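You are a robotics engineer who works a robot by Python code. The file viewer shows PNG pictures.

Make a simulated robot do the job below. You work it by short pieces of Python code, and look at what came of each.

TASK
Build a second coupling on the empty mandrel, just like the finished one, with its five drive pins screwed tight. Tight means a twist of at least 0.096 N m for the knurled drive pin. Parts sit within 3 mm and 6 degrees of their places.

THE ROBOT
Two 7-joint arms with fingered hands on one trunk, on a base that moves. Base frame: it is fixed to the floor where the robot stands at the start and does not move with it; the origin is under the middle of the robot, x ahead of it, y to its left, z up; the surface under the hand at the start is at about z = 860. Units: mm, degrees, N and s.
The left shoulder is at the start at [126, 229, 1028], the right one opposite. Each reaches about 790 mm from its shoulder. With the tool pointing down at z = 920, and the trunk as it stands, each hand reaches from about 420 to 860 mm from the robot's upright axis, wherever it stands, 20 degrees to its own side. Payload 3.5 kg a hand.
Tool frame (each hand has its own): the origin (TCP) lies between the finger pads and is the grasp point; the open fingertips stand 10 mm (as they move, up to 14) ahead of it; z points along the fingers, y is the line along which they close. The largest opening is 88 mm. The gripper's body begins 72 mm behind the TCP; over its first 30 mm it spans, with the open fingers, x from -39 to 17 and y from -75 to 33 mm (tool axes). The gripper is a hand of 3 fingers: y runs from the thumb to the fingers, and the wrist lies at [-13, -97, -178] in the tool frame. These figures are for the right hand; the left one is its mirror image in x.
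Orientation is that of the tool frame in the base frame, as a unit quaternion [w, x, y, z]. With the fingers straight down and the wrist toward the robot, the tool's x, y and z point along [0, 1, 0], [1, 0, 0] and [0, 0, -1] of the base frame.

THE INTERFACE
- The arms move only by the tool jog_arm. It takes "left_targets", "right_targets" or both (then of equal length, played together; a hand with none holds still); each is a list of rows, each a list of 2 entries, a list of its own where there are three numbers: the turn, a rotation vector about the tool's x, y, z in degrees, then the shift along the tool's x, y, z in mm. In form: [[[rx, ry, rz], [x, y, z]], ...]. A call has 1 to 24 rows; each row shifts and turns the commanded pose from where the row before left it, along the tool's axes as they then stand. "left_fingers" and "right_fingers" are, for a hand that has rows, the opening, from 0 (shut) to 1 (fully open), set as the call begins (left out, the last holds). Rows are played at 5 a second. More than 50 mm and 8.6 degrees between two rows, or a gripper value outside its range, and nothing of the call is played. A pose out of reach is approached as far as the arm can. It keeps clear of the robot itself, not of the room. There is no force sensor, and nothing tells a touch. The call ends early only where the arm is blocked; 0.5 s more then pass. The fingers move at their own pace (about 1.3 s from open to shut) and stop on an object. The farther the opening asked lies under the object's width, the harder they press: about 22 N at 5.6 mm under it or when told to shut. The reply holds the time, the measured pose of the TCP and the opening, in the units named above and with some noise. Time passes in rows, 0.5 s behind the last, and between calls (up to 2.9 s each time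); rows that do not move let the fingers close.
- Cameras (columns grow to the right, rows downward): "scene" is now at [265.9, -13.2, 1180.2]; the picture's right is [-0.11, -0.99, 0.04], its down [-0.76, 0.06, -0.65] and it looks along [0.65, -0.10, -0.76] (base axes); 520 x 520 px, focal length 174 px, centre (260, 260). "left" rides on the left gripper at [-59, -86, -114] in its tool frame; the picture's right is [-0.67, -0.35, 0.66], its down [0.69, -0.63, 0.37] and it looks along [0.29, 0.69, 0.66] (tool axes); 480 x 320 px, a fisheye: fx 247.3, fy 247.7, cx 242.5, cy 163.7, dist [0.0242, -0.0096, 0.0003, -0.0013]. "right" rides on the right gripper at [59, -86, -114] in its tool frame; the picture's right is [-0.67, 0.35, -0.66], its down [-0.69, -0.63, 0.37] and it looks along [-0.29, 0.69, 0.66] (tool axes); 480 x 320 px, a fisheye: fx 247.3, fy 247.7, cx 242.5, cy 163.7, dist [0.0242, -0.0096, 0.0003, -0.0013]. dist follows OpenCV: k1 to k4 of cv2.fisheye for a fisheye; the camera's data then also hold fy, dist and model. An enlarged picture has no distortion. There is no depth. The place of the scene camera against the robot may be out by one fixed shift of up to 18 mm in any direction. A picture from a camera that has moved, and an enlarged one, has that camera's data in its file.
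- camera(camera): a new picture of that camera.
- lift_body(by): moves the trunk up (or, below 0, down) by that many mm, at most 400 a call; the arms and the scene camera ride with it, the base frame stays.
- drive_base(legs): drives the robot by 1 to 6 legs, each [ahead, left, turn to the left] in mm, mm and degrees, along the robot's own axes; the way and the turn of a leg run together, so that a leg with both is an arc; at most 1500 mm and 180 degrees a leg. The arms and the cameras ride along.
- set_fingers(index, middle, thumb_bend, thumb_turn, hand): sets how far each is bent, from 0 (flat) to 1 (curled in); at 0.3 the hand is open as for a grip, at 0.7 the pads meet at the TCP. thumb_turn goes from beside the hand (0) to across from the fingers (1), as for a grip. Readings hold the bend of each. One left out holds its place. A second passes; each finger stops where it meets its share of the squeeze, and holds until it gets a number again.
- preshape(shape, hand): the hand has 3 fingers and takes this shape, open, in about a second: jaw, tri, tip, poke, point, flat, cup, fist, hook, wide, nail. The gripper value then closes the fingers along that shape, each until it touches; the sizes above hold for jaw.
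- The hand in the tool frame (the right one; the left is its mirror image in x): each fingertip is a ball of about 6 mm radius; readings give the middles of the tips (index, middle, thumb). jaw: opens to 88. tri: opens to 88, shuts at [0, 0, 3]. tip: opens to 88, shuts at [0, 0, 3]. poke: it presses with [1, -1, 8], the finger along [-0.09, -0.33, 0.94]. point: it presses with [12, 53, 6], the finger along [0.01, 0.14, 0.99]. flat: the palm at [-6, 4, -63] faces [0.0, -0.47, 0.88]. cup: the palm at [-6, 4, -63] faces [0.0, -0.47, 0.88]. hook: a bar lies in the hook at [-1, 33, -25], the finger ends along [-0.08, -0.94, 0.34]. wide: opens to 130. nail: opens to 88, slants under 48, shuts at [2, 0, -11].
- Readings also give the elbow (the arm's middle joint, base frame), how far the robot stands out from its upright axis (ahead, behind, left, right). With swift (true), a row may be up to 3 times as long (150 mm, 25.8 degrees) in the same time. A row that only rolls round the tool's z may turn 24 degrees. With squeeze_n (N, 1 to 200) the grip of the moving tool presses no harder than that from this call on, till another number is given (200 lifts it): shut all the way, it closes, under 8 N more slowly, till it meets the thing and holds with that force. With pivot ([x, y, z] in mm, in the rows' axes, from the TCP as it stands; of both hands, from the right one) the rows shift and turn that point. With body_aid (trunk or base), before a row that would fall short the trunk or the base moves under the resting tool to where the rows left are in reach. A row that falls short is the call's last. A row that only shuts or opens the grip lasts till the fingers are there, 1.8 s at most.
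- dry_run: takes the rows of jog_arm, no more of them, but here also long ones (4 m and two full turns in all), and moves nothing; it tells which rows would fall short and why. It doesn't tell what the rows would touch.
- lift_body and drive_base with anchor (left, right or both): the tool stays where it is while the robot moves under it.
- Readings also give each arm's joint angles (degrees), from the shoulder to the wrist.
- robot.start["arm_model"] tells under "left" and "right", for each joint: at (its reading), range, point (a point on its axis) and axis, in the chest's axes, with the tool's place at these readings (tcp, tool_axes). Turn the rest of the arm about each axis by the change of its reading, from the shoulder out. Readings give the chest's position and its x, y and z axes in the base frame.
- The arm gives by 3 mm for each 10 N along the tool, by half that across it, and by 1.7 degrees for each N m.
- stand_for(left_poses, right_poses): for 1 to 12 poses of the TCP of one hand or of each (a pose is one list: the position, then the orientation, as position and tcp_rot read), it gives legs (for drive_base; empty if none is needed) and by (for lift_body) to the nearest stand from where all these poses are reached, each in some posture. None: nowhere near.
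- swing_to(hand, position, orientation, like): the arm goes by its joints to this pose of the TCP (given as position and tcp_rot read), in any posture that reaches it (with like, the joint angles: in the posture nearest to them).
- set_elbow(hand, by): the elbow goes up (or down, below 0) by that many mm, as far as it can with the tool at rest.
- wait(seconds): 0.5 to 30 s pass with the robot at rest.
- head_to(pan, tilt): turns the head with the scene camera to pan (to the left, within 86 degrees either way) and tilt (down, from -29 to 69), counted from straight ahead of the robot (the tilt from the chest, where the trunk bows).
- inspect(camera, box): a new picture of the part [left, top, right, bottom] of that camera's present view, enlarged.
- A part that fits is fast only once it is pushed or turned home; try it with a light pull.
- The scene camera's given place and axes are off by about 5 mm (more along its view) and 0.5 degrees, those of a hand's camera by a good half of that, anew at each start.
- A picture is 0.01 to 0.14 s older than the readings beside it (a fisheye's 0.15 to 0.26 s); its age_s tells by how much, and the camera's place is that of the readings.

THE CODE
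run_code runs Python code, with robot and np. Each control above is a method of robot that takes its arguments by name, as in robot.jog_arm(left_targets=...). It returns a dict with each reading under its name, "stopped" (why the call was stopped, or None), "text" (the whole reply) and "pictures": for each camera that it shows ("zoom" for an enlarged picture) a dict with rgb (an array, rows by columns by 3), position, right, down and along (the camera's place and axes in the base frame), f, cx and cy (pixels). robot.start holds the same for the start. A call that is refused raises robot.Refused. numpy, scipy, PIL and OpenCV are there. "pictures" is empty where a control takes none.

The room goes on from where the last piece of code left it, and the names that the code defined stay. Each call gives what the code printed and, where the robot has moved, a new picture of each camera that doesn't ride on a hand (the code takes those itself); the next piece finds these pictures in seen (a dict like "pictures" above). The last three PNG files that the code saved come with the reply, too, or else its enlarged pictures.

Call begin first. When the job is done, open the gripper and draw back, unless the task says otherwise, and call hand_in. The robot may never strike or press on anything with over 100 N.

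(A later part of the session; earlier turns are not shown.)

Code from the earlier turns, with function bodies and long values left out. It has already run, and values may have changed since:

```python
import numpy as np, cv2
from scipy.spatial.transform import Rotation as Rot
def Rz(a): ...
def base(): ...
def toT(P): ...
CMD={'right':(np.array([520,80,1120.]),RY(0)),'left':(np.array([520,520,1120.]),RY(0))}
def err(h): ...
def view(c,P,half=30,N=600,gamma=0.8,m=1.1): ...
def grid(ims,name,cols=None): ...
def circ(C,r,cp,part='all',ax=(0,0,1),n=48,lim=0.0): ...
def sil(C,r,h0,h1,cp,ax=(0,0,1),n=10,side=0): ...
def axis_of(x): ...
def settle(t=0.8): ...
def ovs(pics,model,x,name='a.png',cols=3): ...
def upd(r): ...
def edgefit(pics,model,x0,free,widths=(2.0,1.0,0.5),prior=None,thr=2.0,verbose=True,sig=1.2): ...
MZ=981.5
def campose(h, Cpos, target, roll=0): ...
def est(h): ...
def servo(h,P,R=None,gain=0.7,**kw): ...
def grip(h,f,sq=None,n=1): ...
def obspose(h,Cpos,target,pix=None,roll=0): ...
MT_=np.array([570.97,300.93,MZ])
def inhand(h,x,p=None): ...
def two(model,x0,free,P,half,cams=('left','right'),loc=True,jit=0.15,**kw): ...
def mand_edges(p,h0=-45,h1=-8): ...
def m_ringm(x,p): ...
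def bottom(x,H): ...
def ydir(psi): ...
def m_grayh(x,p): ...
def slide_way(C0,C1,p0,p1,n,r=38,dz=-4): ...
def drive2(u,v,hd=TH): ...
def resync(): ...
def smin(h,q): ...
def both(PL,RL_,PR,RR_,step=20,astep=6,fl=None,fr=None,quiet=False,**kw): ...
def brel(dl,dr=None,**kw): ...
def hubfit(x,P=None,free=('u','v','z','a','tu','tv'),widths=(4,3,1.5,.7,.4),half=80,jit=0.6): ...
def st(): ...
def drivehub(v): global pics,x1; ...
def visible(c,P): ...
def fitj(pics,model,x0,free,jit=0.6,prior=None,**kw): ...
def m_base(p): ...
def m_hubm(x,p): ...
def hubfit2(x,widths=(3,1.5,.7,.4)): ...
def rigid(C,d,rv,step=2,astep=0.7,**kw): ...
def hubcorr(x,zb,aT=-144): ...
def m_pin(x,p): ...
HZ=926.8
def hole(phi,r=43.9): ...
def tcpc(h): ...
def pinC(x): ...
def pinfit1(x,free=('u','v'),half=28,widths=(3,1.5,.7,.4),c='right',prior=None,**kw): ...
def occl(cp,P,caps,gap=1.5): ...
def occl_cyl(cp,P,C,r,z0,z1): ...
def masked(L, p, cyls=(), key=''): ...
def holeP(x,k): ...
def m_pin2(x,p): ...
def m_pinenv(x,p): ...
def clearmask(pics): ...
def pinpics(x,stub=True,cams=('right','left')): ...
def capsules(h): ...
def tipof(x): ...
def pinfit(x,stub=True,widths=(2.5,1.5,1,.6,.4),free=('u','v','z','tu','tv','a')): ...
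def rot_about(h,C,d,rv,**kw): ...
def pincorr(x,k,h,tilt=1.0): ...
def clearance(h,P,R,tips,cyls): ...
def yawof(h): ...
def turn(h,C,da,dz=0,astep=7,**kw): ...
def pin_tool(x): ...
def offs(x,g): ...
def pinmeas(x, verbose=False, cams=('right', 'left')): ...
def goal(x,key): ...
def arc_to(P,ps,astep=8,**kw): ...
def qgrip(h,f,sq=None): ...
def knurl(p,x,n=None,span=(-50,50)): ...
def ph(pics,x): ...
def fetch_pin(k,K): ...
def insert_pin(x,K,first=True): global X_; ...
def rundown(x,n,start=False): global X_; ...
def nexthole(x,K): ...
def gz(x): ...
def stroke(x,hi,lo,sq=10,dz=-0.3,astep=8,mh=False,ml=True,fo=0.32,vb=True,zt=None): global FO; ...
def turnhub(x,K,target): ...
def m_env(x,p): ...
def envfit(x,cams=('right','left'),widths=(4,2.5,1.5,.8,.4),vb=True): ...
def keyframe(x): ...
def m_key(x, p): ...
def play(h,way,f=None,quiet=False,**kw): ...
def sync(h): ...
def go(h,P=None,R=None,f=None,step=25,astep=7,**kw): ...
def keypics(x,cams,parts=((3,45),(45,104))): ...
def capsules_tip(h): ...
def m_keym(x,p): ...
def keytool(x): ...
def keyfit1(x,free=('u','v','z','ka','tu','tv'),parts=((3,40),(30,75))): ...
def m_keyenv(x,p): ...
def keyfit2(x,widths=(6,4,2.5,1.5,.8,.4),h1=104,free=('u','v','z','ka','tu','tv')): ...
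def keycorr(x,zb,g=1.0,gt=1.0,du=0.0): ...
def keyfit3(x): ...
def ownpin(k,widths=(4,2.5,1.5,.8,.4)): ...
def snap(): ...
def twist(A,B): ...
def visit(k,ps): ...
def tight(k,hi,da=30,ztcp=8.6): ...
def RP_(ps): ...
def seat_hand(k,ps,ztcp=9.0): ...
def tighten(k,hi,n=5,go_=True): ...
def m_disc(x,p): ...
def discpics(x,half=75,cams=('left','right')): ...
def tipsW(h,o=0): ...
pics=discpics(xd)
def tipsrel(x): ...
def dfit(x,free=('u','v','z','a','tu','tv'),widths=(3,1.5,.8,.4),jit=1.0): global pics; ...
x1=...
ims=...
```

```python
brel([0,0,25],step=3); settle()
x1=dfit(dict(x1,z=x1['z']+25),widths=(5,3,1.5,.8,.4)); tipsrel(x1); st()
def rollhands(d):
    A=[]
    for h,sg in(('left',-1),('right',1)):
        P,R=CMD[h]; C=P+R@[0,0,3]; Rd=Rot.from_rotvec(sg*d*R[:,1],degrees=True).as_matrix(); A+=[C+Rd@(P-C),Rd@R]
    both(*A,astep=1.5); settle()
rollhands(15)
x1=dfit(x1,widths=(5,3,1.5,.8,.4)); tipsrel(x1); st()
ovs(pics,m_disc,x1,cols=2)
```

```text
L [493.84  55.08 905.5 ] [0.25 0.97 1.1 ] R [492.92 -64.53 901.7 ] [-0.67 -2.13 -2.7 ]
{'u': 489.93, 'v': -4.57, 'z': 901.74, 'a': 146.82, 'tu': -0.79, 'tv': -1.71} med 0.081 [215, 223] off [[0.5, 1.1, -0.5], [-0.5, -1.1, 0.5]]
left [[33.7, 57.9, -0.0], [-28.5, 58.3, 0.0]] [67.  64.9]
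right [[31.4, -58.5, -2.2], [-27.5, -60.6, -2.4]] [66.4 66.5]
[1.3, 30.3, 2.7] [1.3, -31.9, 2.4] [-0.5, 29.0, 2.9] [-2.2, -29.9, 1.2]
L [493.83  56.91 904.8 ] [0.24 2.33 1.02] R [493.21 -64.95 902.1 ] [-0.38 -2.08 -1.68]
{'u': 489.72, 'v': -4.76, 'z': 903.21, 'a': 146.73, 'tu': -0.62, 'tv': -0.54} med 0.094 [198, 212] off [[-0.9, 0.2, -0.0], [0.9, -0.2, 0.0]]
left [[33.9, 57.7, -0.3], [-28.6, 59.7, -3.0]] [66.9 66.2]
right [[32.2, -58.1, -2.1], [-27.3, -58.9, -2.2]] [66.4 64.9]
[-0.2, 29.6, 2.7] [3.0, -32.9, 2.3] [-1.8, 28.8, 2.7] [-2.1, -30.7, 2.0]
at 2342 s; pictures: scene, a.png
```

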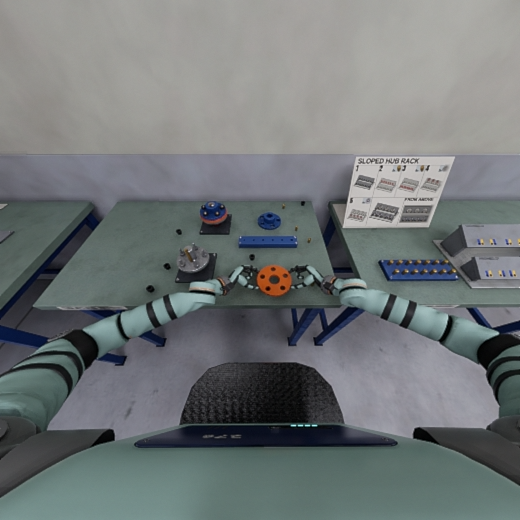

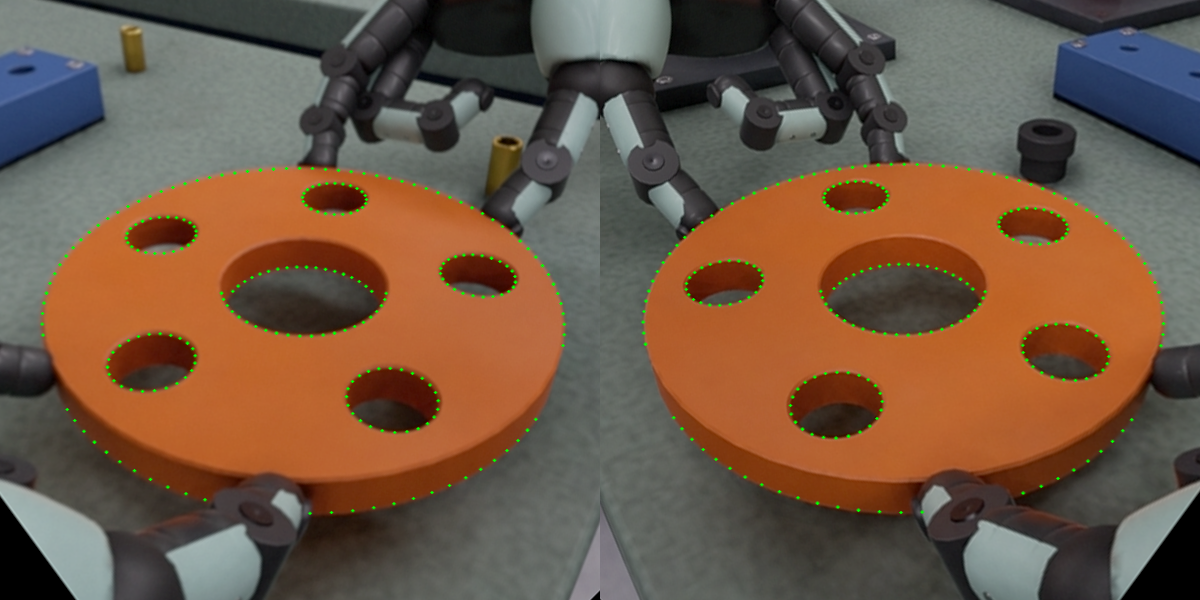

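```python
def tipsrel(x):
    ax=axis_of(x)
    for h in('left','right'):
        t=tipsW(h,offs(x,h))-[x['u'],x['v'],x['z']]; print(h,'h',(t@ax).round(1),'r',np.hypot(t[:,0],t[:,1]).round(1),end=' | ')
    print()
brel([0,-0.5,60],[0,0.5,60],step=5); settle()
x1=dfit(dict(x1,z=x1['z']+60),widths=(5,3,1.5,.8,.4)); tipsrel(x1)
brel([20,0,70],step=5); settle()
x1=dfit(dict(x1,u=x1['u']+20,z=x1['z']+70),widths=(5,3,1.5,.8,.4)); tipsrel(x1); st()
ovs(pics,m_disc,x1,cols=2)
```

```text
L [492.33  55.85 963.1 ] [-1.26  1.77 -0.68] R [492.89 -65.74 962.6 ] [-0.7  -3.36 -1.18]
{'u': 489.84, 'v': -4.87, 'z': 962.22, 'a': 147.13, 'tu': -0.61, 'tv': -0.66} med 0.082 [199, 215] off [[0.3, 0.3, 0.1], [-0.3, -0.3, -0.1]]
left h [-1.1 -1.7] r [67.2 65.8] | right h [-1.8 -2. ] r [66.1 64.9] | 
L [ 513.74   55.74 1032.4 ] [ 0.15  1.66 -1.38] R [ 512.35  -65.58 1032.5 ] [-1.24 -3.21 -1.28]
{'u': 508.61, 'v': -4.96, 'z': 1031.61, 'a': 147.72, 'tu': 0.15, 'tv': 0.16} med 0.087 [204, 211] off [[-0.3, 0.0, -0.6], [0.3, -0.0, 0.6]]
left h [-0.3 -2.3] r [67.5 66.9] | right h [-0.1 -2.2] r [66.5 65.2] | 
[0.4, 29.4, 2.1] [2.5, -33.0, 1.8] [0.7, 28.1, 2.6] [-1.6, -30.2, 2.2]
at 2350 s; pictures: scene, a.png
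```

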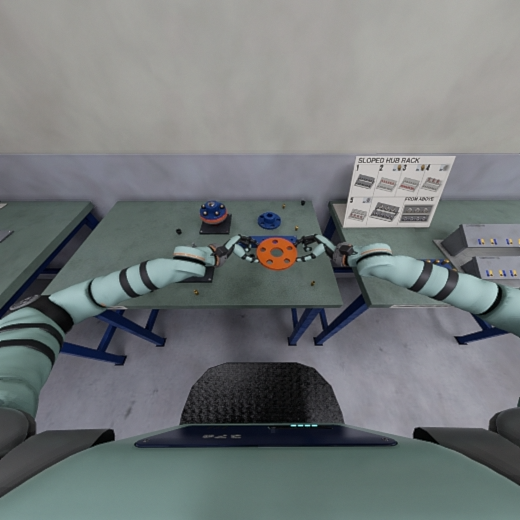

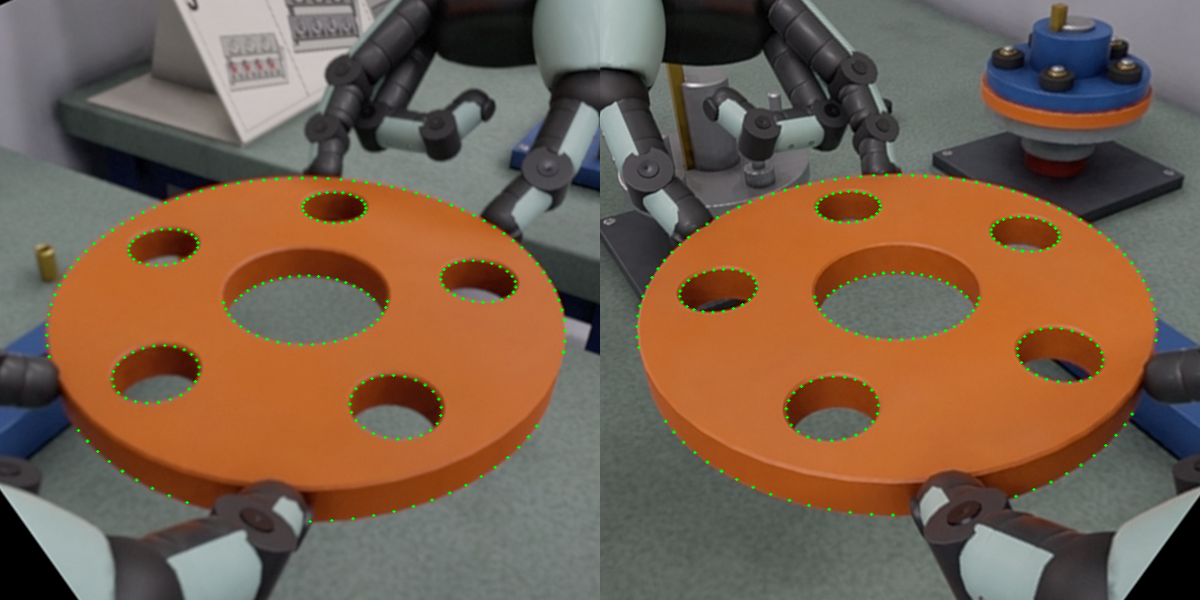

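```python
ims=[view(c,tipsW(h)[i],18,N=400)['rgb'] for c,h in(('right','left'),('left','right'),('left','left'),('right','right')) for i in (0,1)]
ims+=[view('scene',tipsW(h)[i],22,N=400)['rgb'] for h in('left','right') for i in (0,1)]
grid(ims,'a.png',4)
for i in range(3):
    settle(0.5); x1=dfit(x1,widths=(1.5,.8,.4)); tipsrel(x1); st()
```

```text
{'u': 508.62, 'v': -4.96, 'z': 1031.61, 'a': 147.73, 'tu': 0.16, 'tv': 0.16} med 0.087 [200, 214] off [[-0.3, 0.0, -0.6], [0.3, -0.0, 0.6]]
left h [-0.3 -2.3] r [67.5 66.9] | right h [-0.1 -2.2] r [66.5 65.1] | 
[0.4, 29.4, 2.1] [2.5, -33.0, 1.8] [0.7, 28.1, 2.6] [-1.6, -30.2, 2.2]
{'u': 508.61, 'v': -4.98, 'z': 1031.61, 'a': 147.73, 'tu': 0.16, 'tv': 0.17} med 0.093 [201, 213] off [[-0.3, 0.0, -0.6], [0.3, -0.0, 0.6]]
left h [-0.2 -2.2] r [67.5 66.9] | right h [-0.1 -2.2] r [66.5 65.1] | 
[0.4, 29.4, 2.1] [2.5, -33.0, 1.8] [0.7, 28.1, 2.6] [-1.6, -30.2, 2.2]
{'u': 508.61, 'v': -4.97, 'z': 1031.61, 'a': 147.74, 'tu': 0.16, 'tv': 0.16} med 0.085 [202, 212] off [[-0.3, 0.0, -0.6], [0.3, -0.0, 0.6]]
left h [-0.2 -2.2] r [67.5 66.9] | right h [-0.1 -2.2] r [66.5 65.1] | 
[0.4, 29.4, 2.1] [2.5, -33.0, 1.8] [0.7, 28.1, 2.6] [-1.6, -30.2, 2.2]
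at 2351 s; pictures: scene, a.png
```

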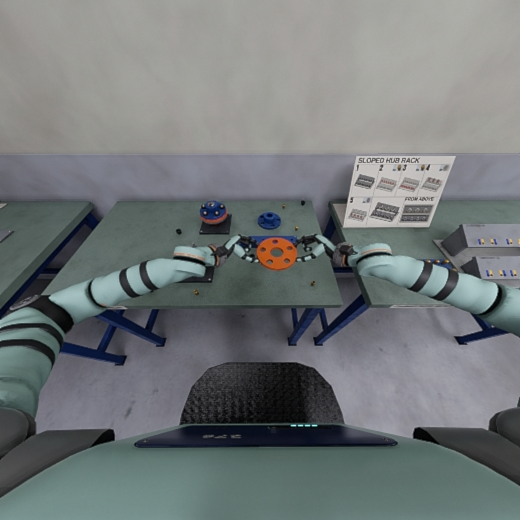

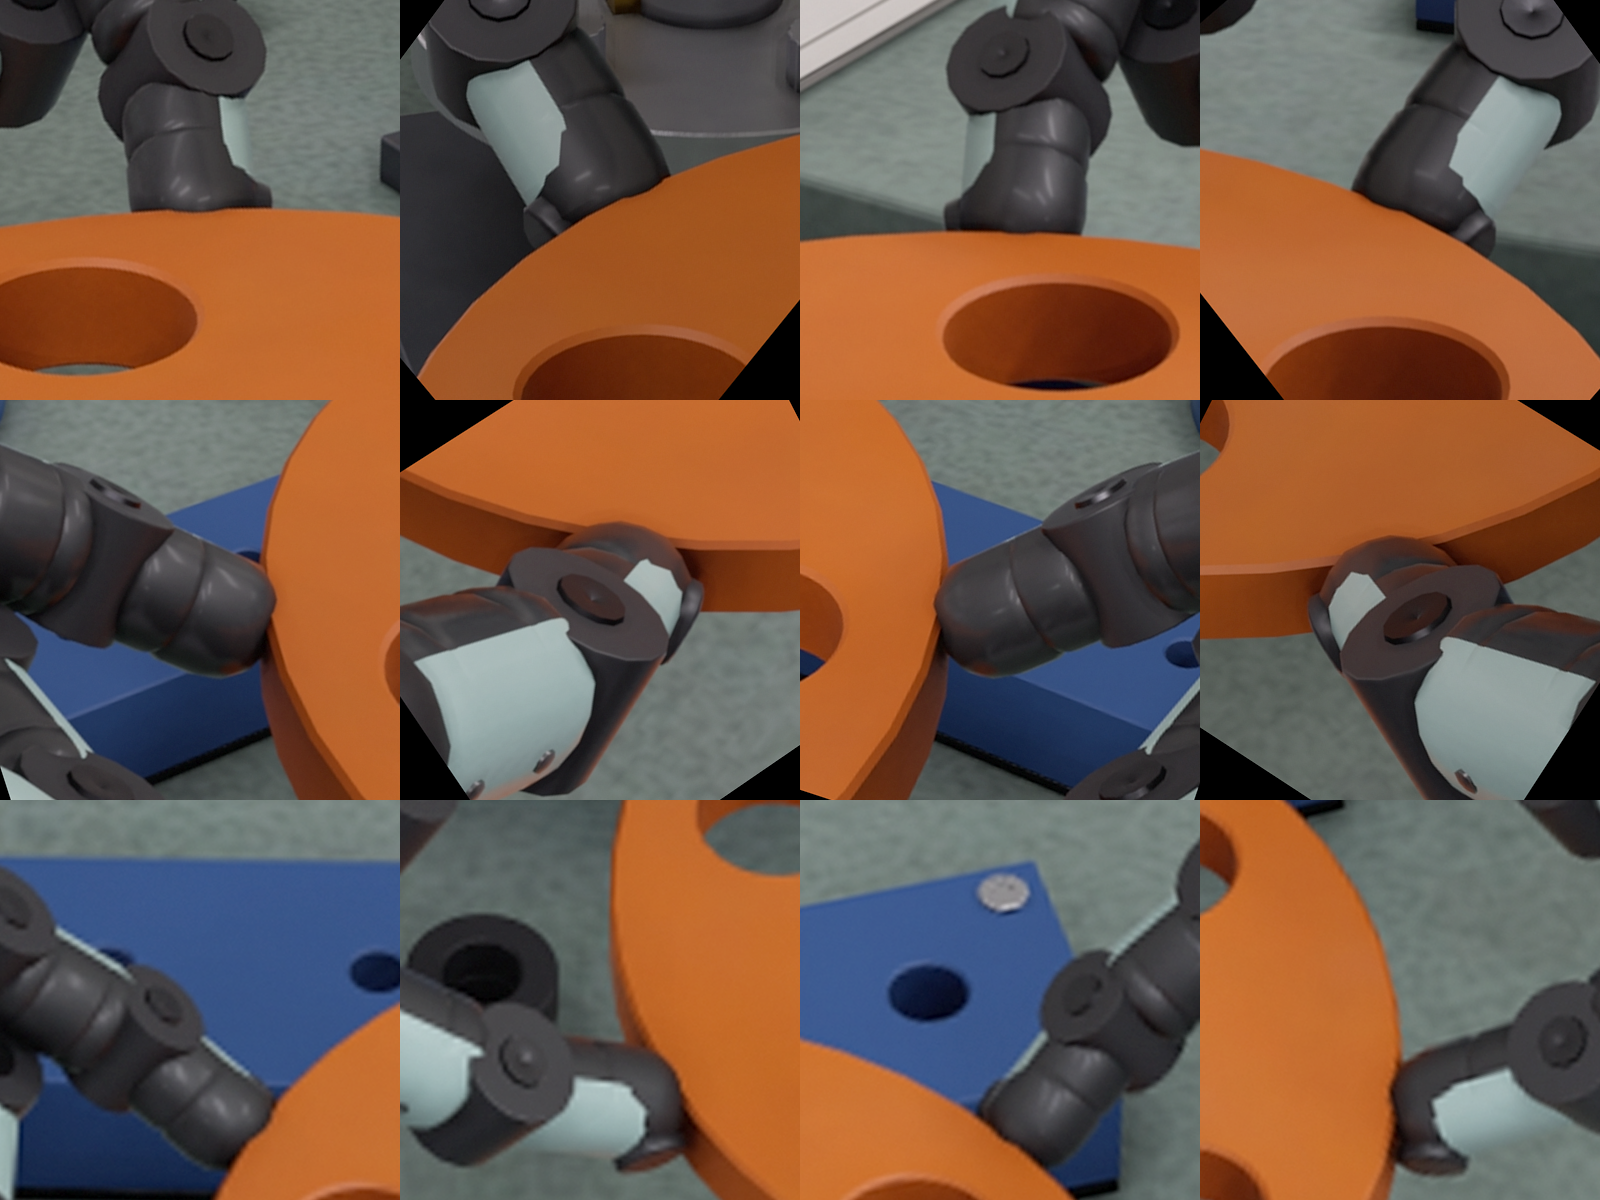

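```python
def drivedisc(u,v):
    global x1
    m0=0.5*(est('left')[0]+est('right')[0]); c0=CMD['left'][0]+CMD['right'][0]; drive2(u,v)
    d=0.5*(est('left')[0]+est('right')[0])-m0; sh=d-0.5*(CMD['left'][0]+CMD['right'][0]-c0); sh[2]=0
    for h in('left','right'): CMD[h]=(CMD[h][0]+sh,CMD[h][1])
    x1=dfit(dict(x1,u=x1['u']+d[0],v=x1['v']+d[1]),widths=(6,4,3,1.5,.7,.4)); tipsrel(x1); st()
drivedisc(55,130)
drivedisc(100,352)
ovs(pics,m_disc,x1,cols=2)
```

```text
Traceback (most recent call last):
  File "code157", line 7, in <module>
    drivedisc(55,130)
    ~~~~~~~~~^^^^^^^^
  File "code157", line 3, in drivedisc
    m0=0.5*(est('left')[0]+est('right')[0]); c0=CMD['left'][0]+CMD['right'][0]; drive2(u,v)
                                                                                ~~~~~~^^^^^
  File "code52", line 10, in drive2
    b0=base(); r=drive_uv(u,v,hd); b1=base()
                 ~~~~~~~~^^^^^^^^
  File "code10", line 10, in drive_uv
    print('drive',r['stopped'],b,uv(np.array([b[0],b[1],0])))
                                 ~~^^^^^^^^^^^^^^^^^^^^^^^^^
TypeError: 'tuple' object is not callable
at 2353 s; pictures: scene
```

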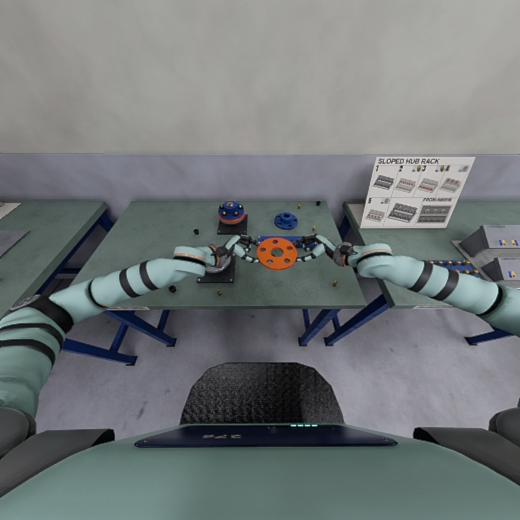

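```python
uv=lambda P: toT(P)
settle(); b1=base(); p1=toT([b1[0],b1[1],0]); print(b1,p1)
Rd=Rz(b1[2]+22.9); p0=np.array([51.94,48.3,0])
for h in('left','right'):
    P,R=CMD[h]; CMD[h]=(p1+Rd@(P-p0),Rd@R)
print(err('left'),err('right'))
mid=0.5*(est('left')[0]+est('right')[0]); sh=mid-0.5*(CMD['left'][0]+CMD['right'][0]); sh[2]=0; print(sh)
for h in('left','right'): CMD[h]=(CMD[h][0]+sh,CMD[h][1])
x1=dfit(dict(x1,u=mid[0]-4,v=mid[1]),widths=(6,4,3,1.5,.7,.4)); tipsrel(x1); st()
```

```text
[104.9  91.9 -23. ] [ 61.09 125.37   0.  ]
(array([-8.36,  5.4 , -0.98]), array([ 0.05, -0.08,  0.07])) (array([-6.88, -0.41, -1.88]), array([ 0.3 , -0.14,  0.09]))
[-7.15  1.9   0.  ]
{'u': 512.05, 'v': 73.94, 'z': 1031.18, 'a': 147.67, 'tu': 0.33, 'tv': 0.12} med 0.094 [195, 214] off [[-0.2, 0.2, 0.1], [0.2, -0.2, -0.1]]
left h [-0.  -1.9] r [67.1 66.3] | right h [-0.1 -2.4] r [66.8 65.4] | 
[0.4, 29.4, 2.1] [2.3, -32.1, 1.6] [0.7, 28.1, 2.6] [-1.6, -30.2, 2.2]
at 2354 s; pictures: scene, 4024_zoom.png, 4025_zoom.png
```

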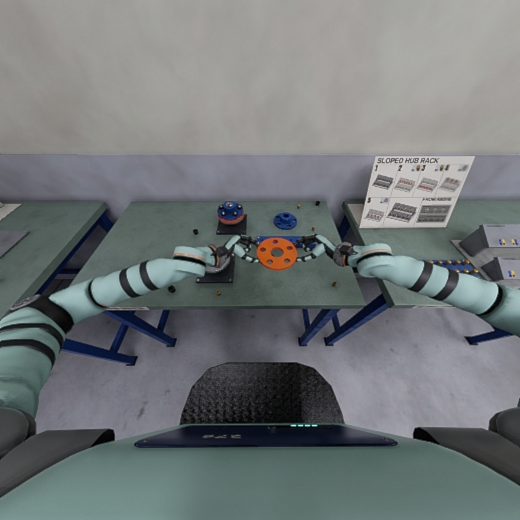

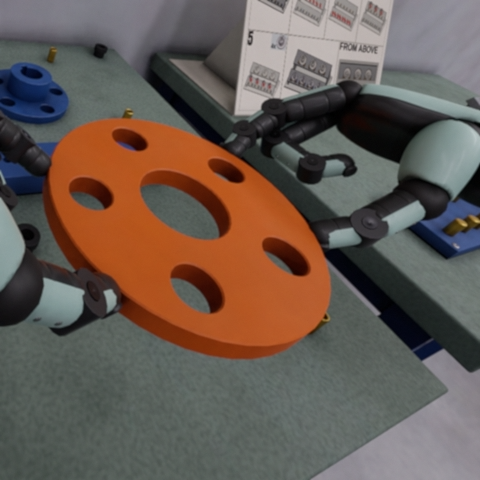

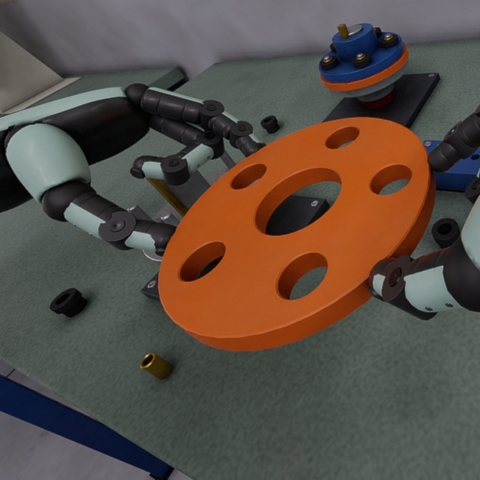

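```python
drivedisc(105,352)
ims=[view(c,[MT_[0],MT_[1],985],110,N=700)['rgb'] for c in('left','right')]
grid(ims,'a.png',2)
```

```text
drive None [227.3 287.9 -23. ] [ 97.97 353.49   0.  ]
(array([ 5.24,  4.14, -1.88]), array([ 0.16, -0.09,  0.19])) (array([ 5.58, -2.03, -0.28]), array([ 0.18, -0.14,  0.2 ]))
{'u': 555.05, 'v': 303.28, 'z': 1031.14, 'a': 147.79, 'tu': 0.33, 'tv': 0.24} med 0.092 [185, 224] off [[0.2, -0.0, 0.5], [-0.2, 0.0, -0.5]]
left h [-0.3 -2.1] r [67.3 66.7] | right h [-0.1 -2.4] r [66.8 65.5] | 
[0.4, 29.4, 2.1] [2.3, -32.1, 1.6] [0.7, 28.1, 2.6] [-1.6, -30.2, 2.2]
at 2357 s; pictures: scene, a.png
```

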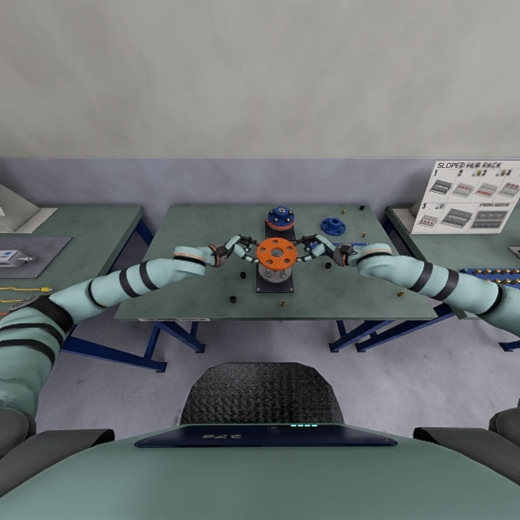

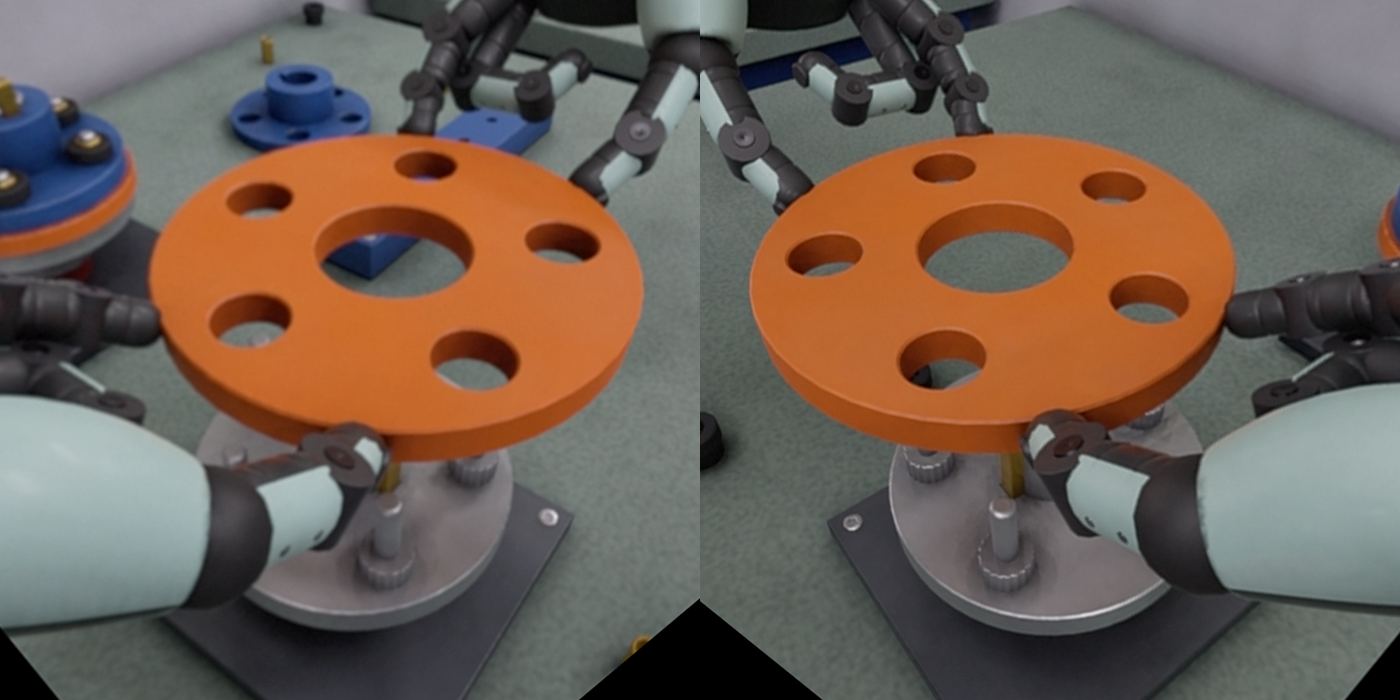

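```python
KEYC=np.array([555.5,300.9,994.5])
PINS=[holeP({'a':0.1},k)+[0,0,0.8] for k in range(5)]
def fixedcyls():
    return [(MT_,16,HZ,MZ+1),(KEYC,6.5,HZ,995.5)]+[(C,5,HZ,C[2]+36.5) for C in PINS]+[(C,10,HZ,C[2]+10) for C in PINS]
def m_base(x,p):
    cp=p['position'];C=np.array([MT_[0],MT_[1],HZ]); oc=list(p.get('occ',[])); fc=fixedcyls()
    L=masked([circ(C-[0,0,0.2],58.6,cp,'far',n=96),circ(C-[0,0,11.6],58.6,cp,'near',n=96,lim=0.15)],p,oc+fc,'b1')
    L+=masked([sil(MT_,15.05,-50,-3,cp,n=24),circ(MT_,13.9,cp,'far',n=48,lim=0.3)],p,oc+fc[1:],'b2')
    for k,Q in enumerate(PINS):
        L+=masked([sil(Q,4.0,13,33,cp,n=12),circ(Q+[0,0,35.1],3.4,cp,'far',n=20,lim=0.3)],p,oc+fc[:2+k]+fc[3+k:7],'b3%d'%k)
    return L
def m_discenv(x,p): return m_base(x,p) if p.get('what')=='env' else m_disc(x,p)
def dfit2(x,widths=(3,1.5,.8,.4),jit=1.0,free=('u','v','z','a','tu','tv')):
    global pics
    pics=[]; caps=capsules('left')+capsules('right'); Cx=np.array([x['u'],x['v'],x['z']])
    for c in('left','right'):
        a=view(c,Cx-[0,0,4],72); a.update(grp=c,caps=caps,cyls=[(C,r,max(z0,x['z']-9),z1) for C,r,z0,z1 in fixedcyls() if z1>x['z']-9])
        b=view(c,[MT_[0],MT_[1],950],72); b.update(grp=c,caps=caps,what='env',occ=[(Cx,x['ro']+1.5,x['z']-x['h']-1.5,x['z']+1.0)])
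        pics+=[a,b]
    x=fitj(pics,m_discenv,x,list(free),widths=widths,jit=jit); print('rel',(np.array([x['u'],x['v'],x['z']])-MT_).round(2)); return x
def dcorr(x,du=0,dv=0,z=None,aT=144.1,g=1.0):
    C=np.array([x['u'],x['v'],x['z']]); d=np.array([g*(MT_[0]+du-C[0]),g*(MT_[1]+dv-C[1]),0 if z is None else z-C[2]])
    rigid(C,d,[g*x['tv'],-g*x['tu'],g*(aT-x['a'])]); settle()
    return dict(x,u=C[0]+d[0],v=C[1]+d[1],z=C[2]+d[2],tu=x['tu']*(1-g),tv=x['tv']*(1-g),a=x['a']+g*(aT-x['a']))
x1=dfit2(x1,widths=(5,3,1.5,.8,.4),jit=1.5)
ovs(pics,m_discenv,x1,'b.png',2)
x1=dcorr(x1,-2.4,0,1012); x1=dfit2(x1); tipsrel(x1)
ovs(pics,m_discenv,x1,cols=2)
```

```text
{'u': 555.58, 'v': 303.92, 'z': 1031.07, 'a': 147.8, 'tu': 0.32, 'tv': 0.23} med 0.087 [191, 42, 225, 40] off [[-0.3, -0.6, 0.6], [-0.7, -0.6, -0.4]]
rel [-15.39   2.99  49.57]
{'u': 568.76, 'v': 300.99, 'z': 1011.74, 'a': 144.26, 'tu': 0.59, 'tv': -1.75} med 0.089 [194, 33, 226, 36] off [[-1.6, -0.4, -0.3], [-0.9, 0.0, -0.2]]
rel [-2.21  0.06 30.24]
left h [-0.4 -1.8] r [66.8 66.1] | right h [ 1.5 -0.7] r [65.9 65. ] |
at 2361 s; pictures: scene, b.png, a.png
```

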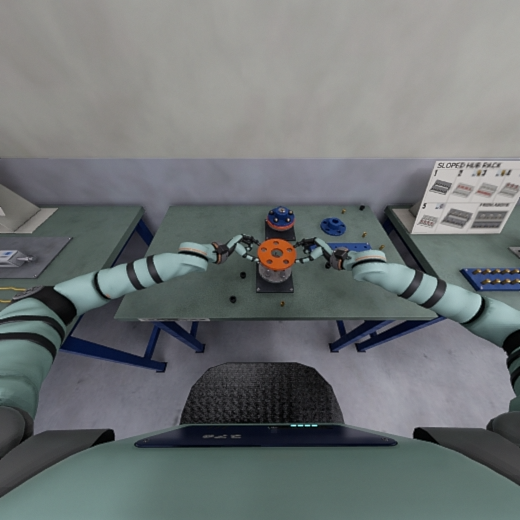

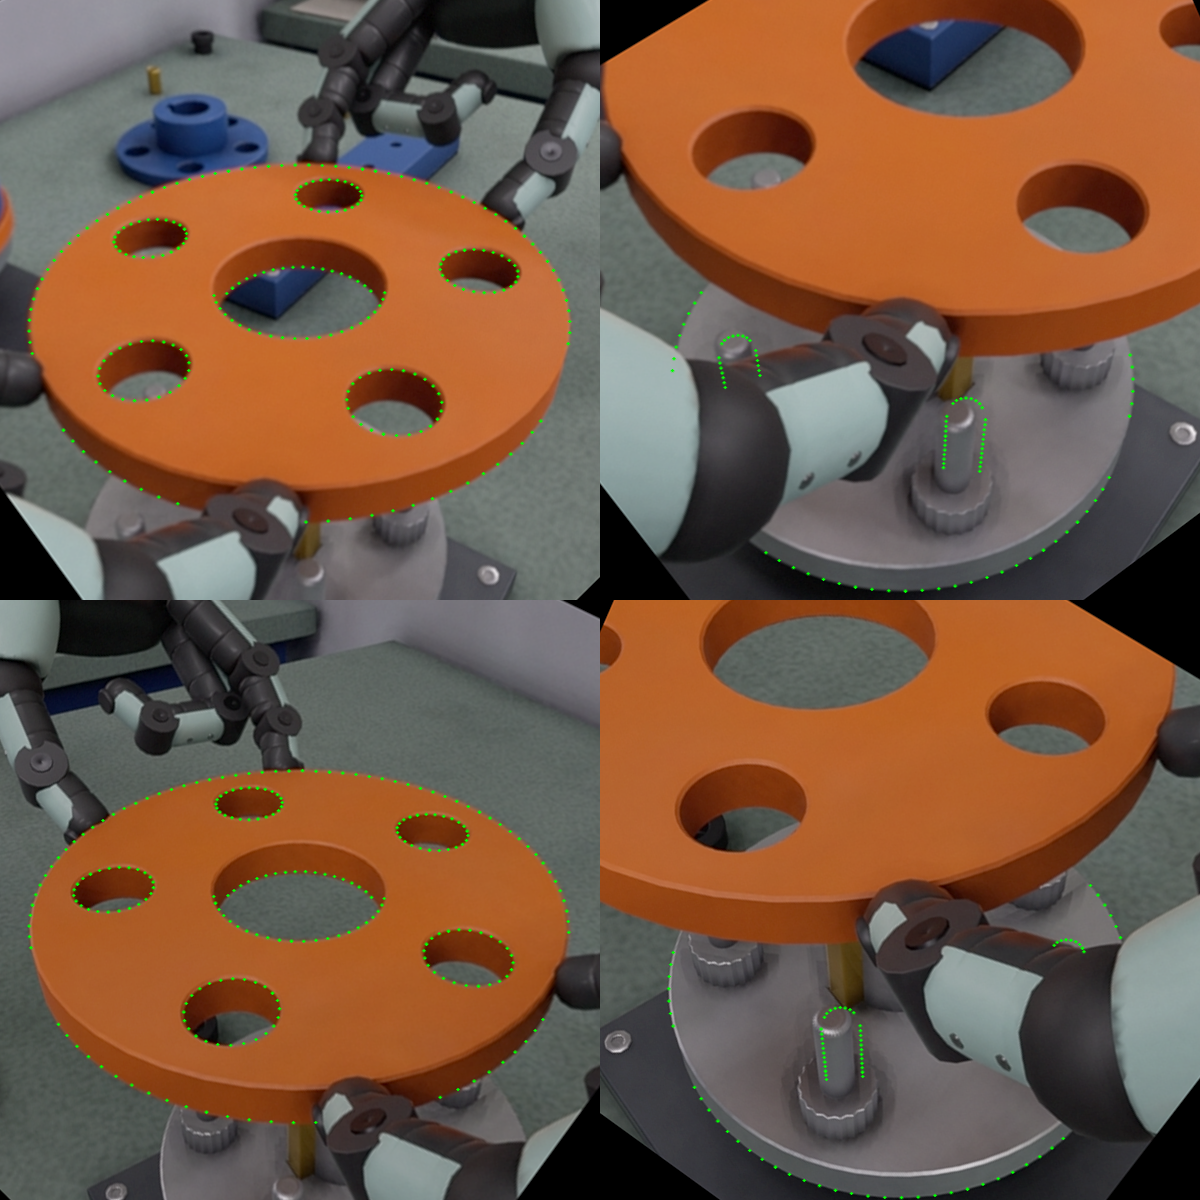

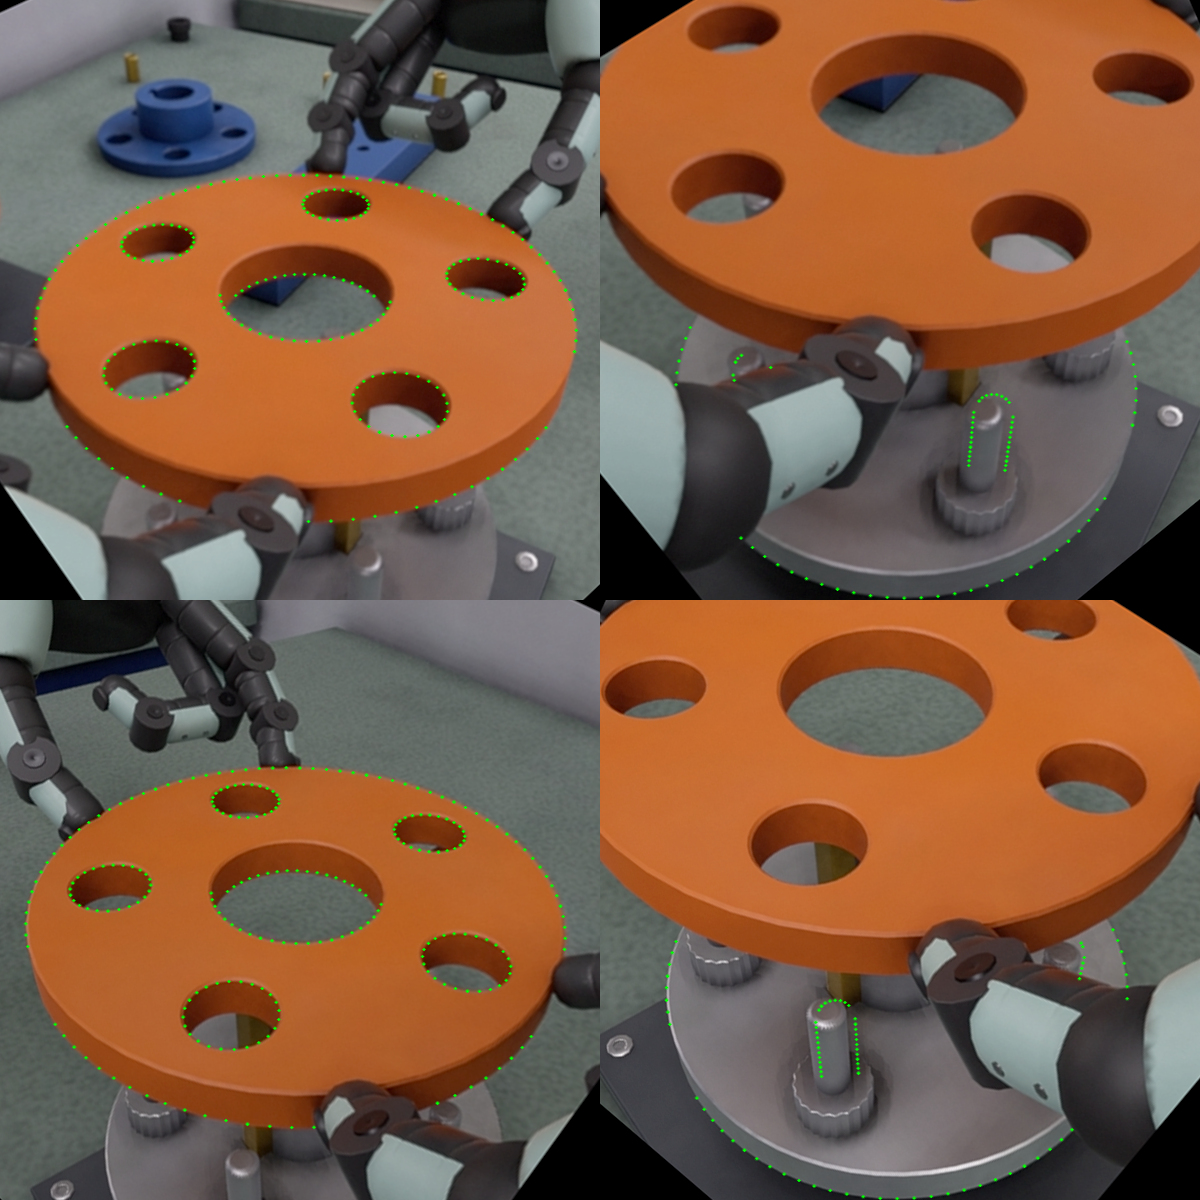

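```python
brel([0,0,-28],step=3); settle()
def m_base(x,p):
    cp=p['position'];C=np.array([MT_[0],MT_[1],HZ]); oc=list(p.get('occ',[])); fc=fixedcyls()
    L=masked([circ(C-[0,0,0.2],58.6,cp,'far',n=96),circ(C-[0,0,11.6],58.6,cp,'near',n=96,lim=0.15)],p,oc+fc,'b1')
    L+=masked([sil(MT_,15.05,-50,-3,cp,n=24),circ(MT_,13.9,cp,'far',n=48,lim=0.3)],p,oc+fc[1:],'b2')
    for k in range(5):
        Q=holeP({'a':x['ah']},k)+[0,0,0.8]
        L+=masked([sil(Q,4.0,13,33,cp,n=12),circ(Q+[0,0,35.1],3.4,cp,'far',n=20,lim=0.3)],p,oc+fc[:2+k]+fc[3+k:7],'b3%d'%k)
    return L
AH=-2.5; PINS=[holeP({'a':AH},k)+[0,0,0.8] for k in range(5)]
FR=('u','v','z','a','tu','tv','ah')
x1=dfit2(dict(x1,z=x1['z']-28,ah=AH),free=FR); tipsrel(x1)
ovs(pics,m_discenv,x1,cols=2)
```

```text
L [576.26 361.45 987.  ] [1.22 3.48 0.04] R [568.56 238.35 984.3 ] [ 1.23 -3.42 -2.18]
{'u': 568.76, 'v': 301.55, 'z': 983.31, 'a': 144.22, 'tu': 0.67, 'tv': -1.78, 'ah': -2.43} med 0.088 [167, 21, 207, 29] off [[-0.1, 0.3, 1.3], [-0.8, -0.7, 1.4]]
rel [-2.21  0.62  1.81]
left h [-0.1 -2.1] r [66.9 66.1] | right h [ 1.2 -0.6] r [65.8 66.3] |
at 2364 s; pictures: scene, a.png
```

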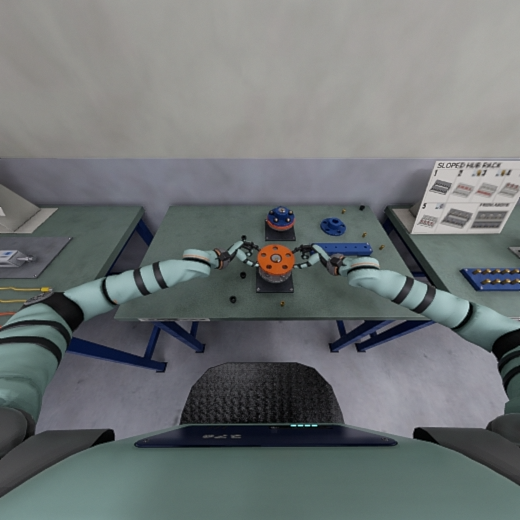

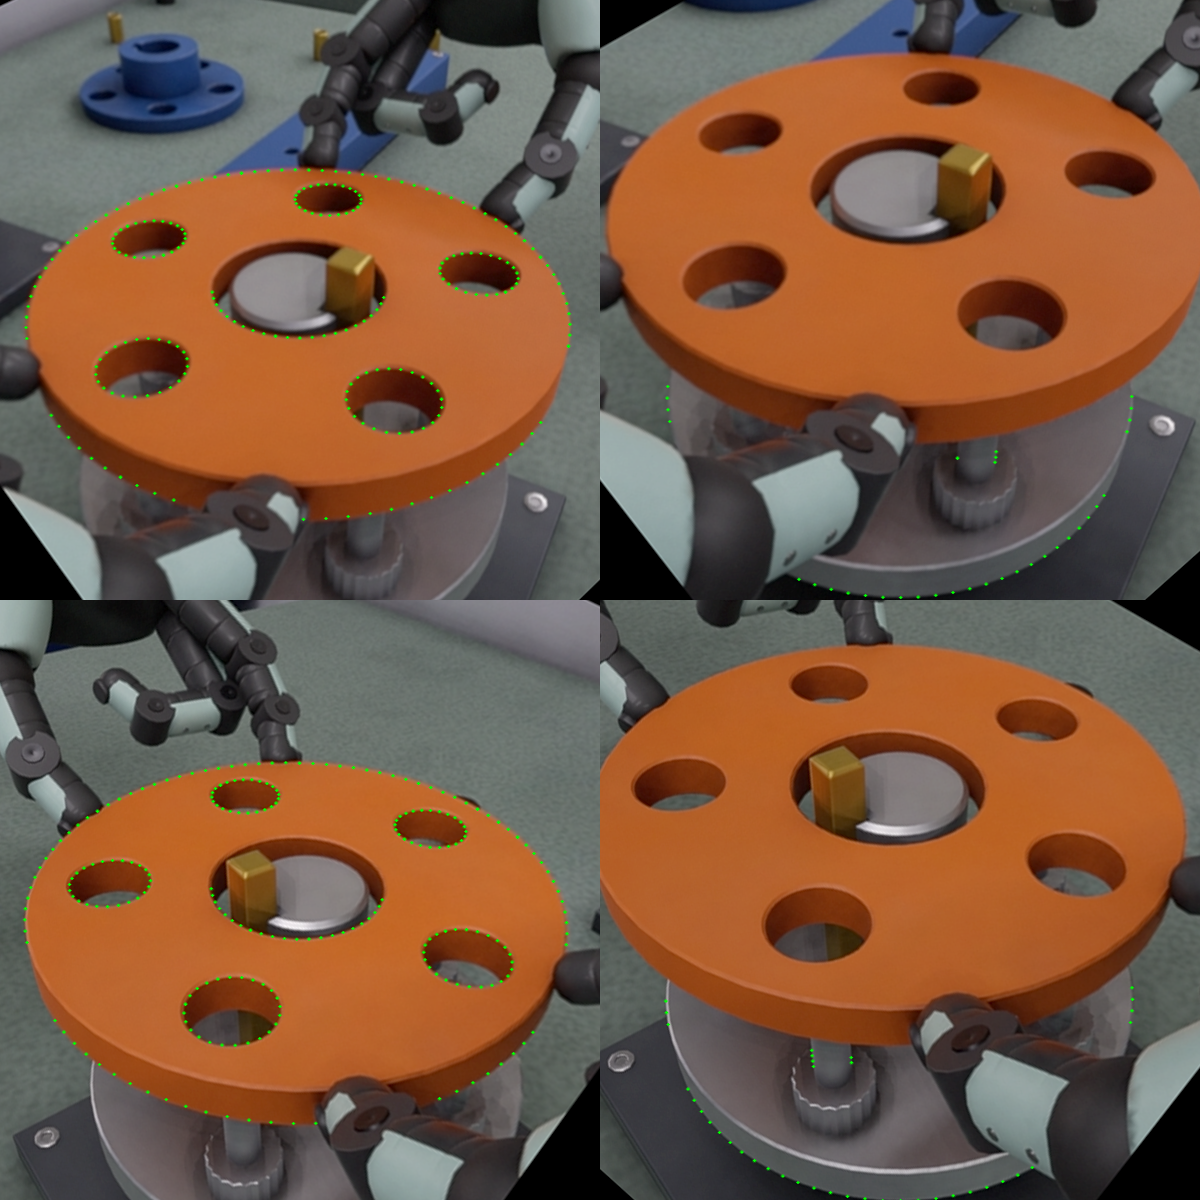

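```python
x1=dcorr(x1,-1.2,0,975,aT=144-2.45)
brel([0,0,-24],step=3); settle()
x1=dfit2(dict(x1,z=951),free=FR); tipsrel(x1)
ovs(pics,m_discenv,x1,cols=2)
```

```text
L [578.89 360.61 952.  ] [ 0.25  3.52 -0.99] R [566.77 237.71 952.5 ] [ 1.26 -3.7  -3.49]
{'u': 569.18, 'v': 300.24, 'z': 950.06, 'a': 141.45, 'tu': 0.44, 'tv': -1.25, 'ah': -2.62} med 0.104 [103, 106, 144, 109] off [[-1.3, 0.7, 0.5], [-0.2, -0.4, -0.3]]
rel [ -1.79  -0.69 -31.44]
left h [ 0.4 -2.3] r [66.6 65.8] | right h [ 2.3 -1. ] r [64.5 65.3] |
at 2369 s; pictures: scene, a.png
```

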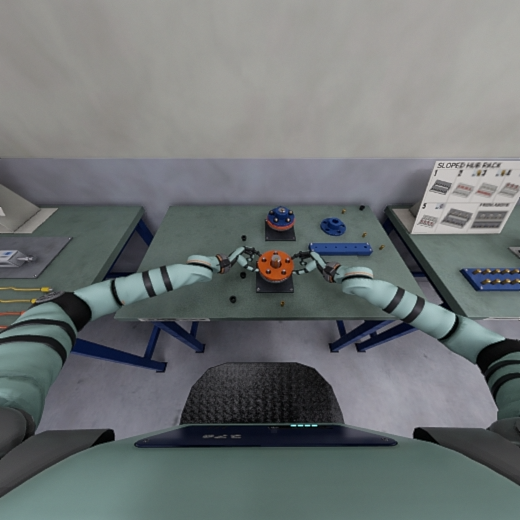

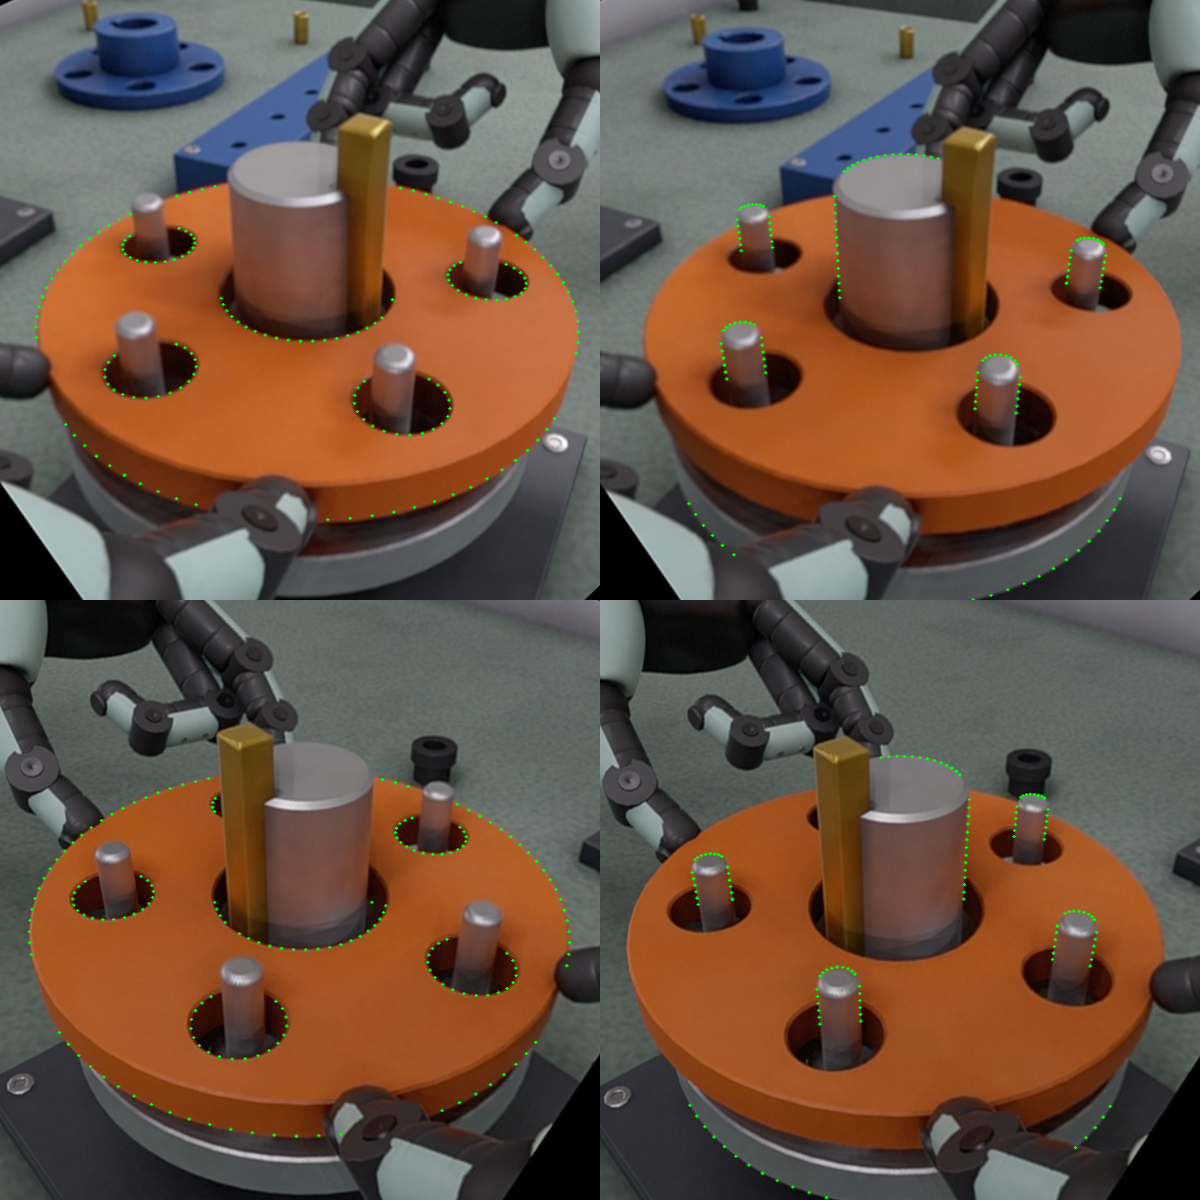

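```python
x1=dcorr(x1,0,0,947.5,aT=144-2.6,g=0.9)
x1=dfit2(x1,free=FR); tipsrel(x1)
if np.hypot(x1['u']-MT_[0],x1['v']-MT_[1])>0.5:
    x1=dcorr(x1,0,0,947,aT=144+x1['ah'],g=0.7); x1=dfit2(x1,free=FR); tipsrel(x1)
ovs(pics[::2],m_discenv,x1,cols=2)
```

```text
{'u': 571.05, 'v': 300.89, 'z': 947.17, 'a': 141.34, 'tu': 0.48, 'tv': -0.53, 'ah': -2.63} med 0.109 [115, 109, 140, 115] off [[-0.6, -0.2, 1.2], [-0.3, -1.1, -0.3]]
rel [  0.08  -0.04 -34.33]
left h [ 0.7 -2.5] r [66.4 66.1] | right h [ 3.4 -0.6] r [64.7 65.7] |
at 2371 s; pictures: scene, a.png
```

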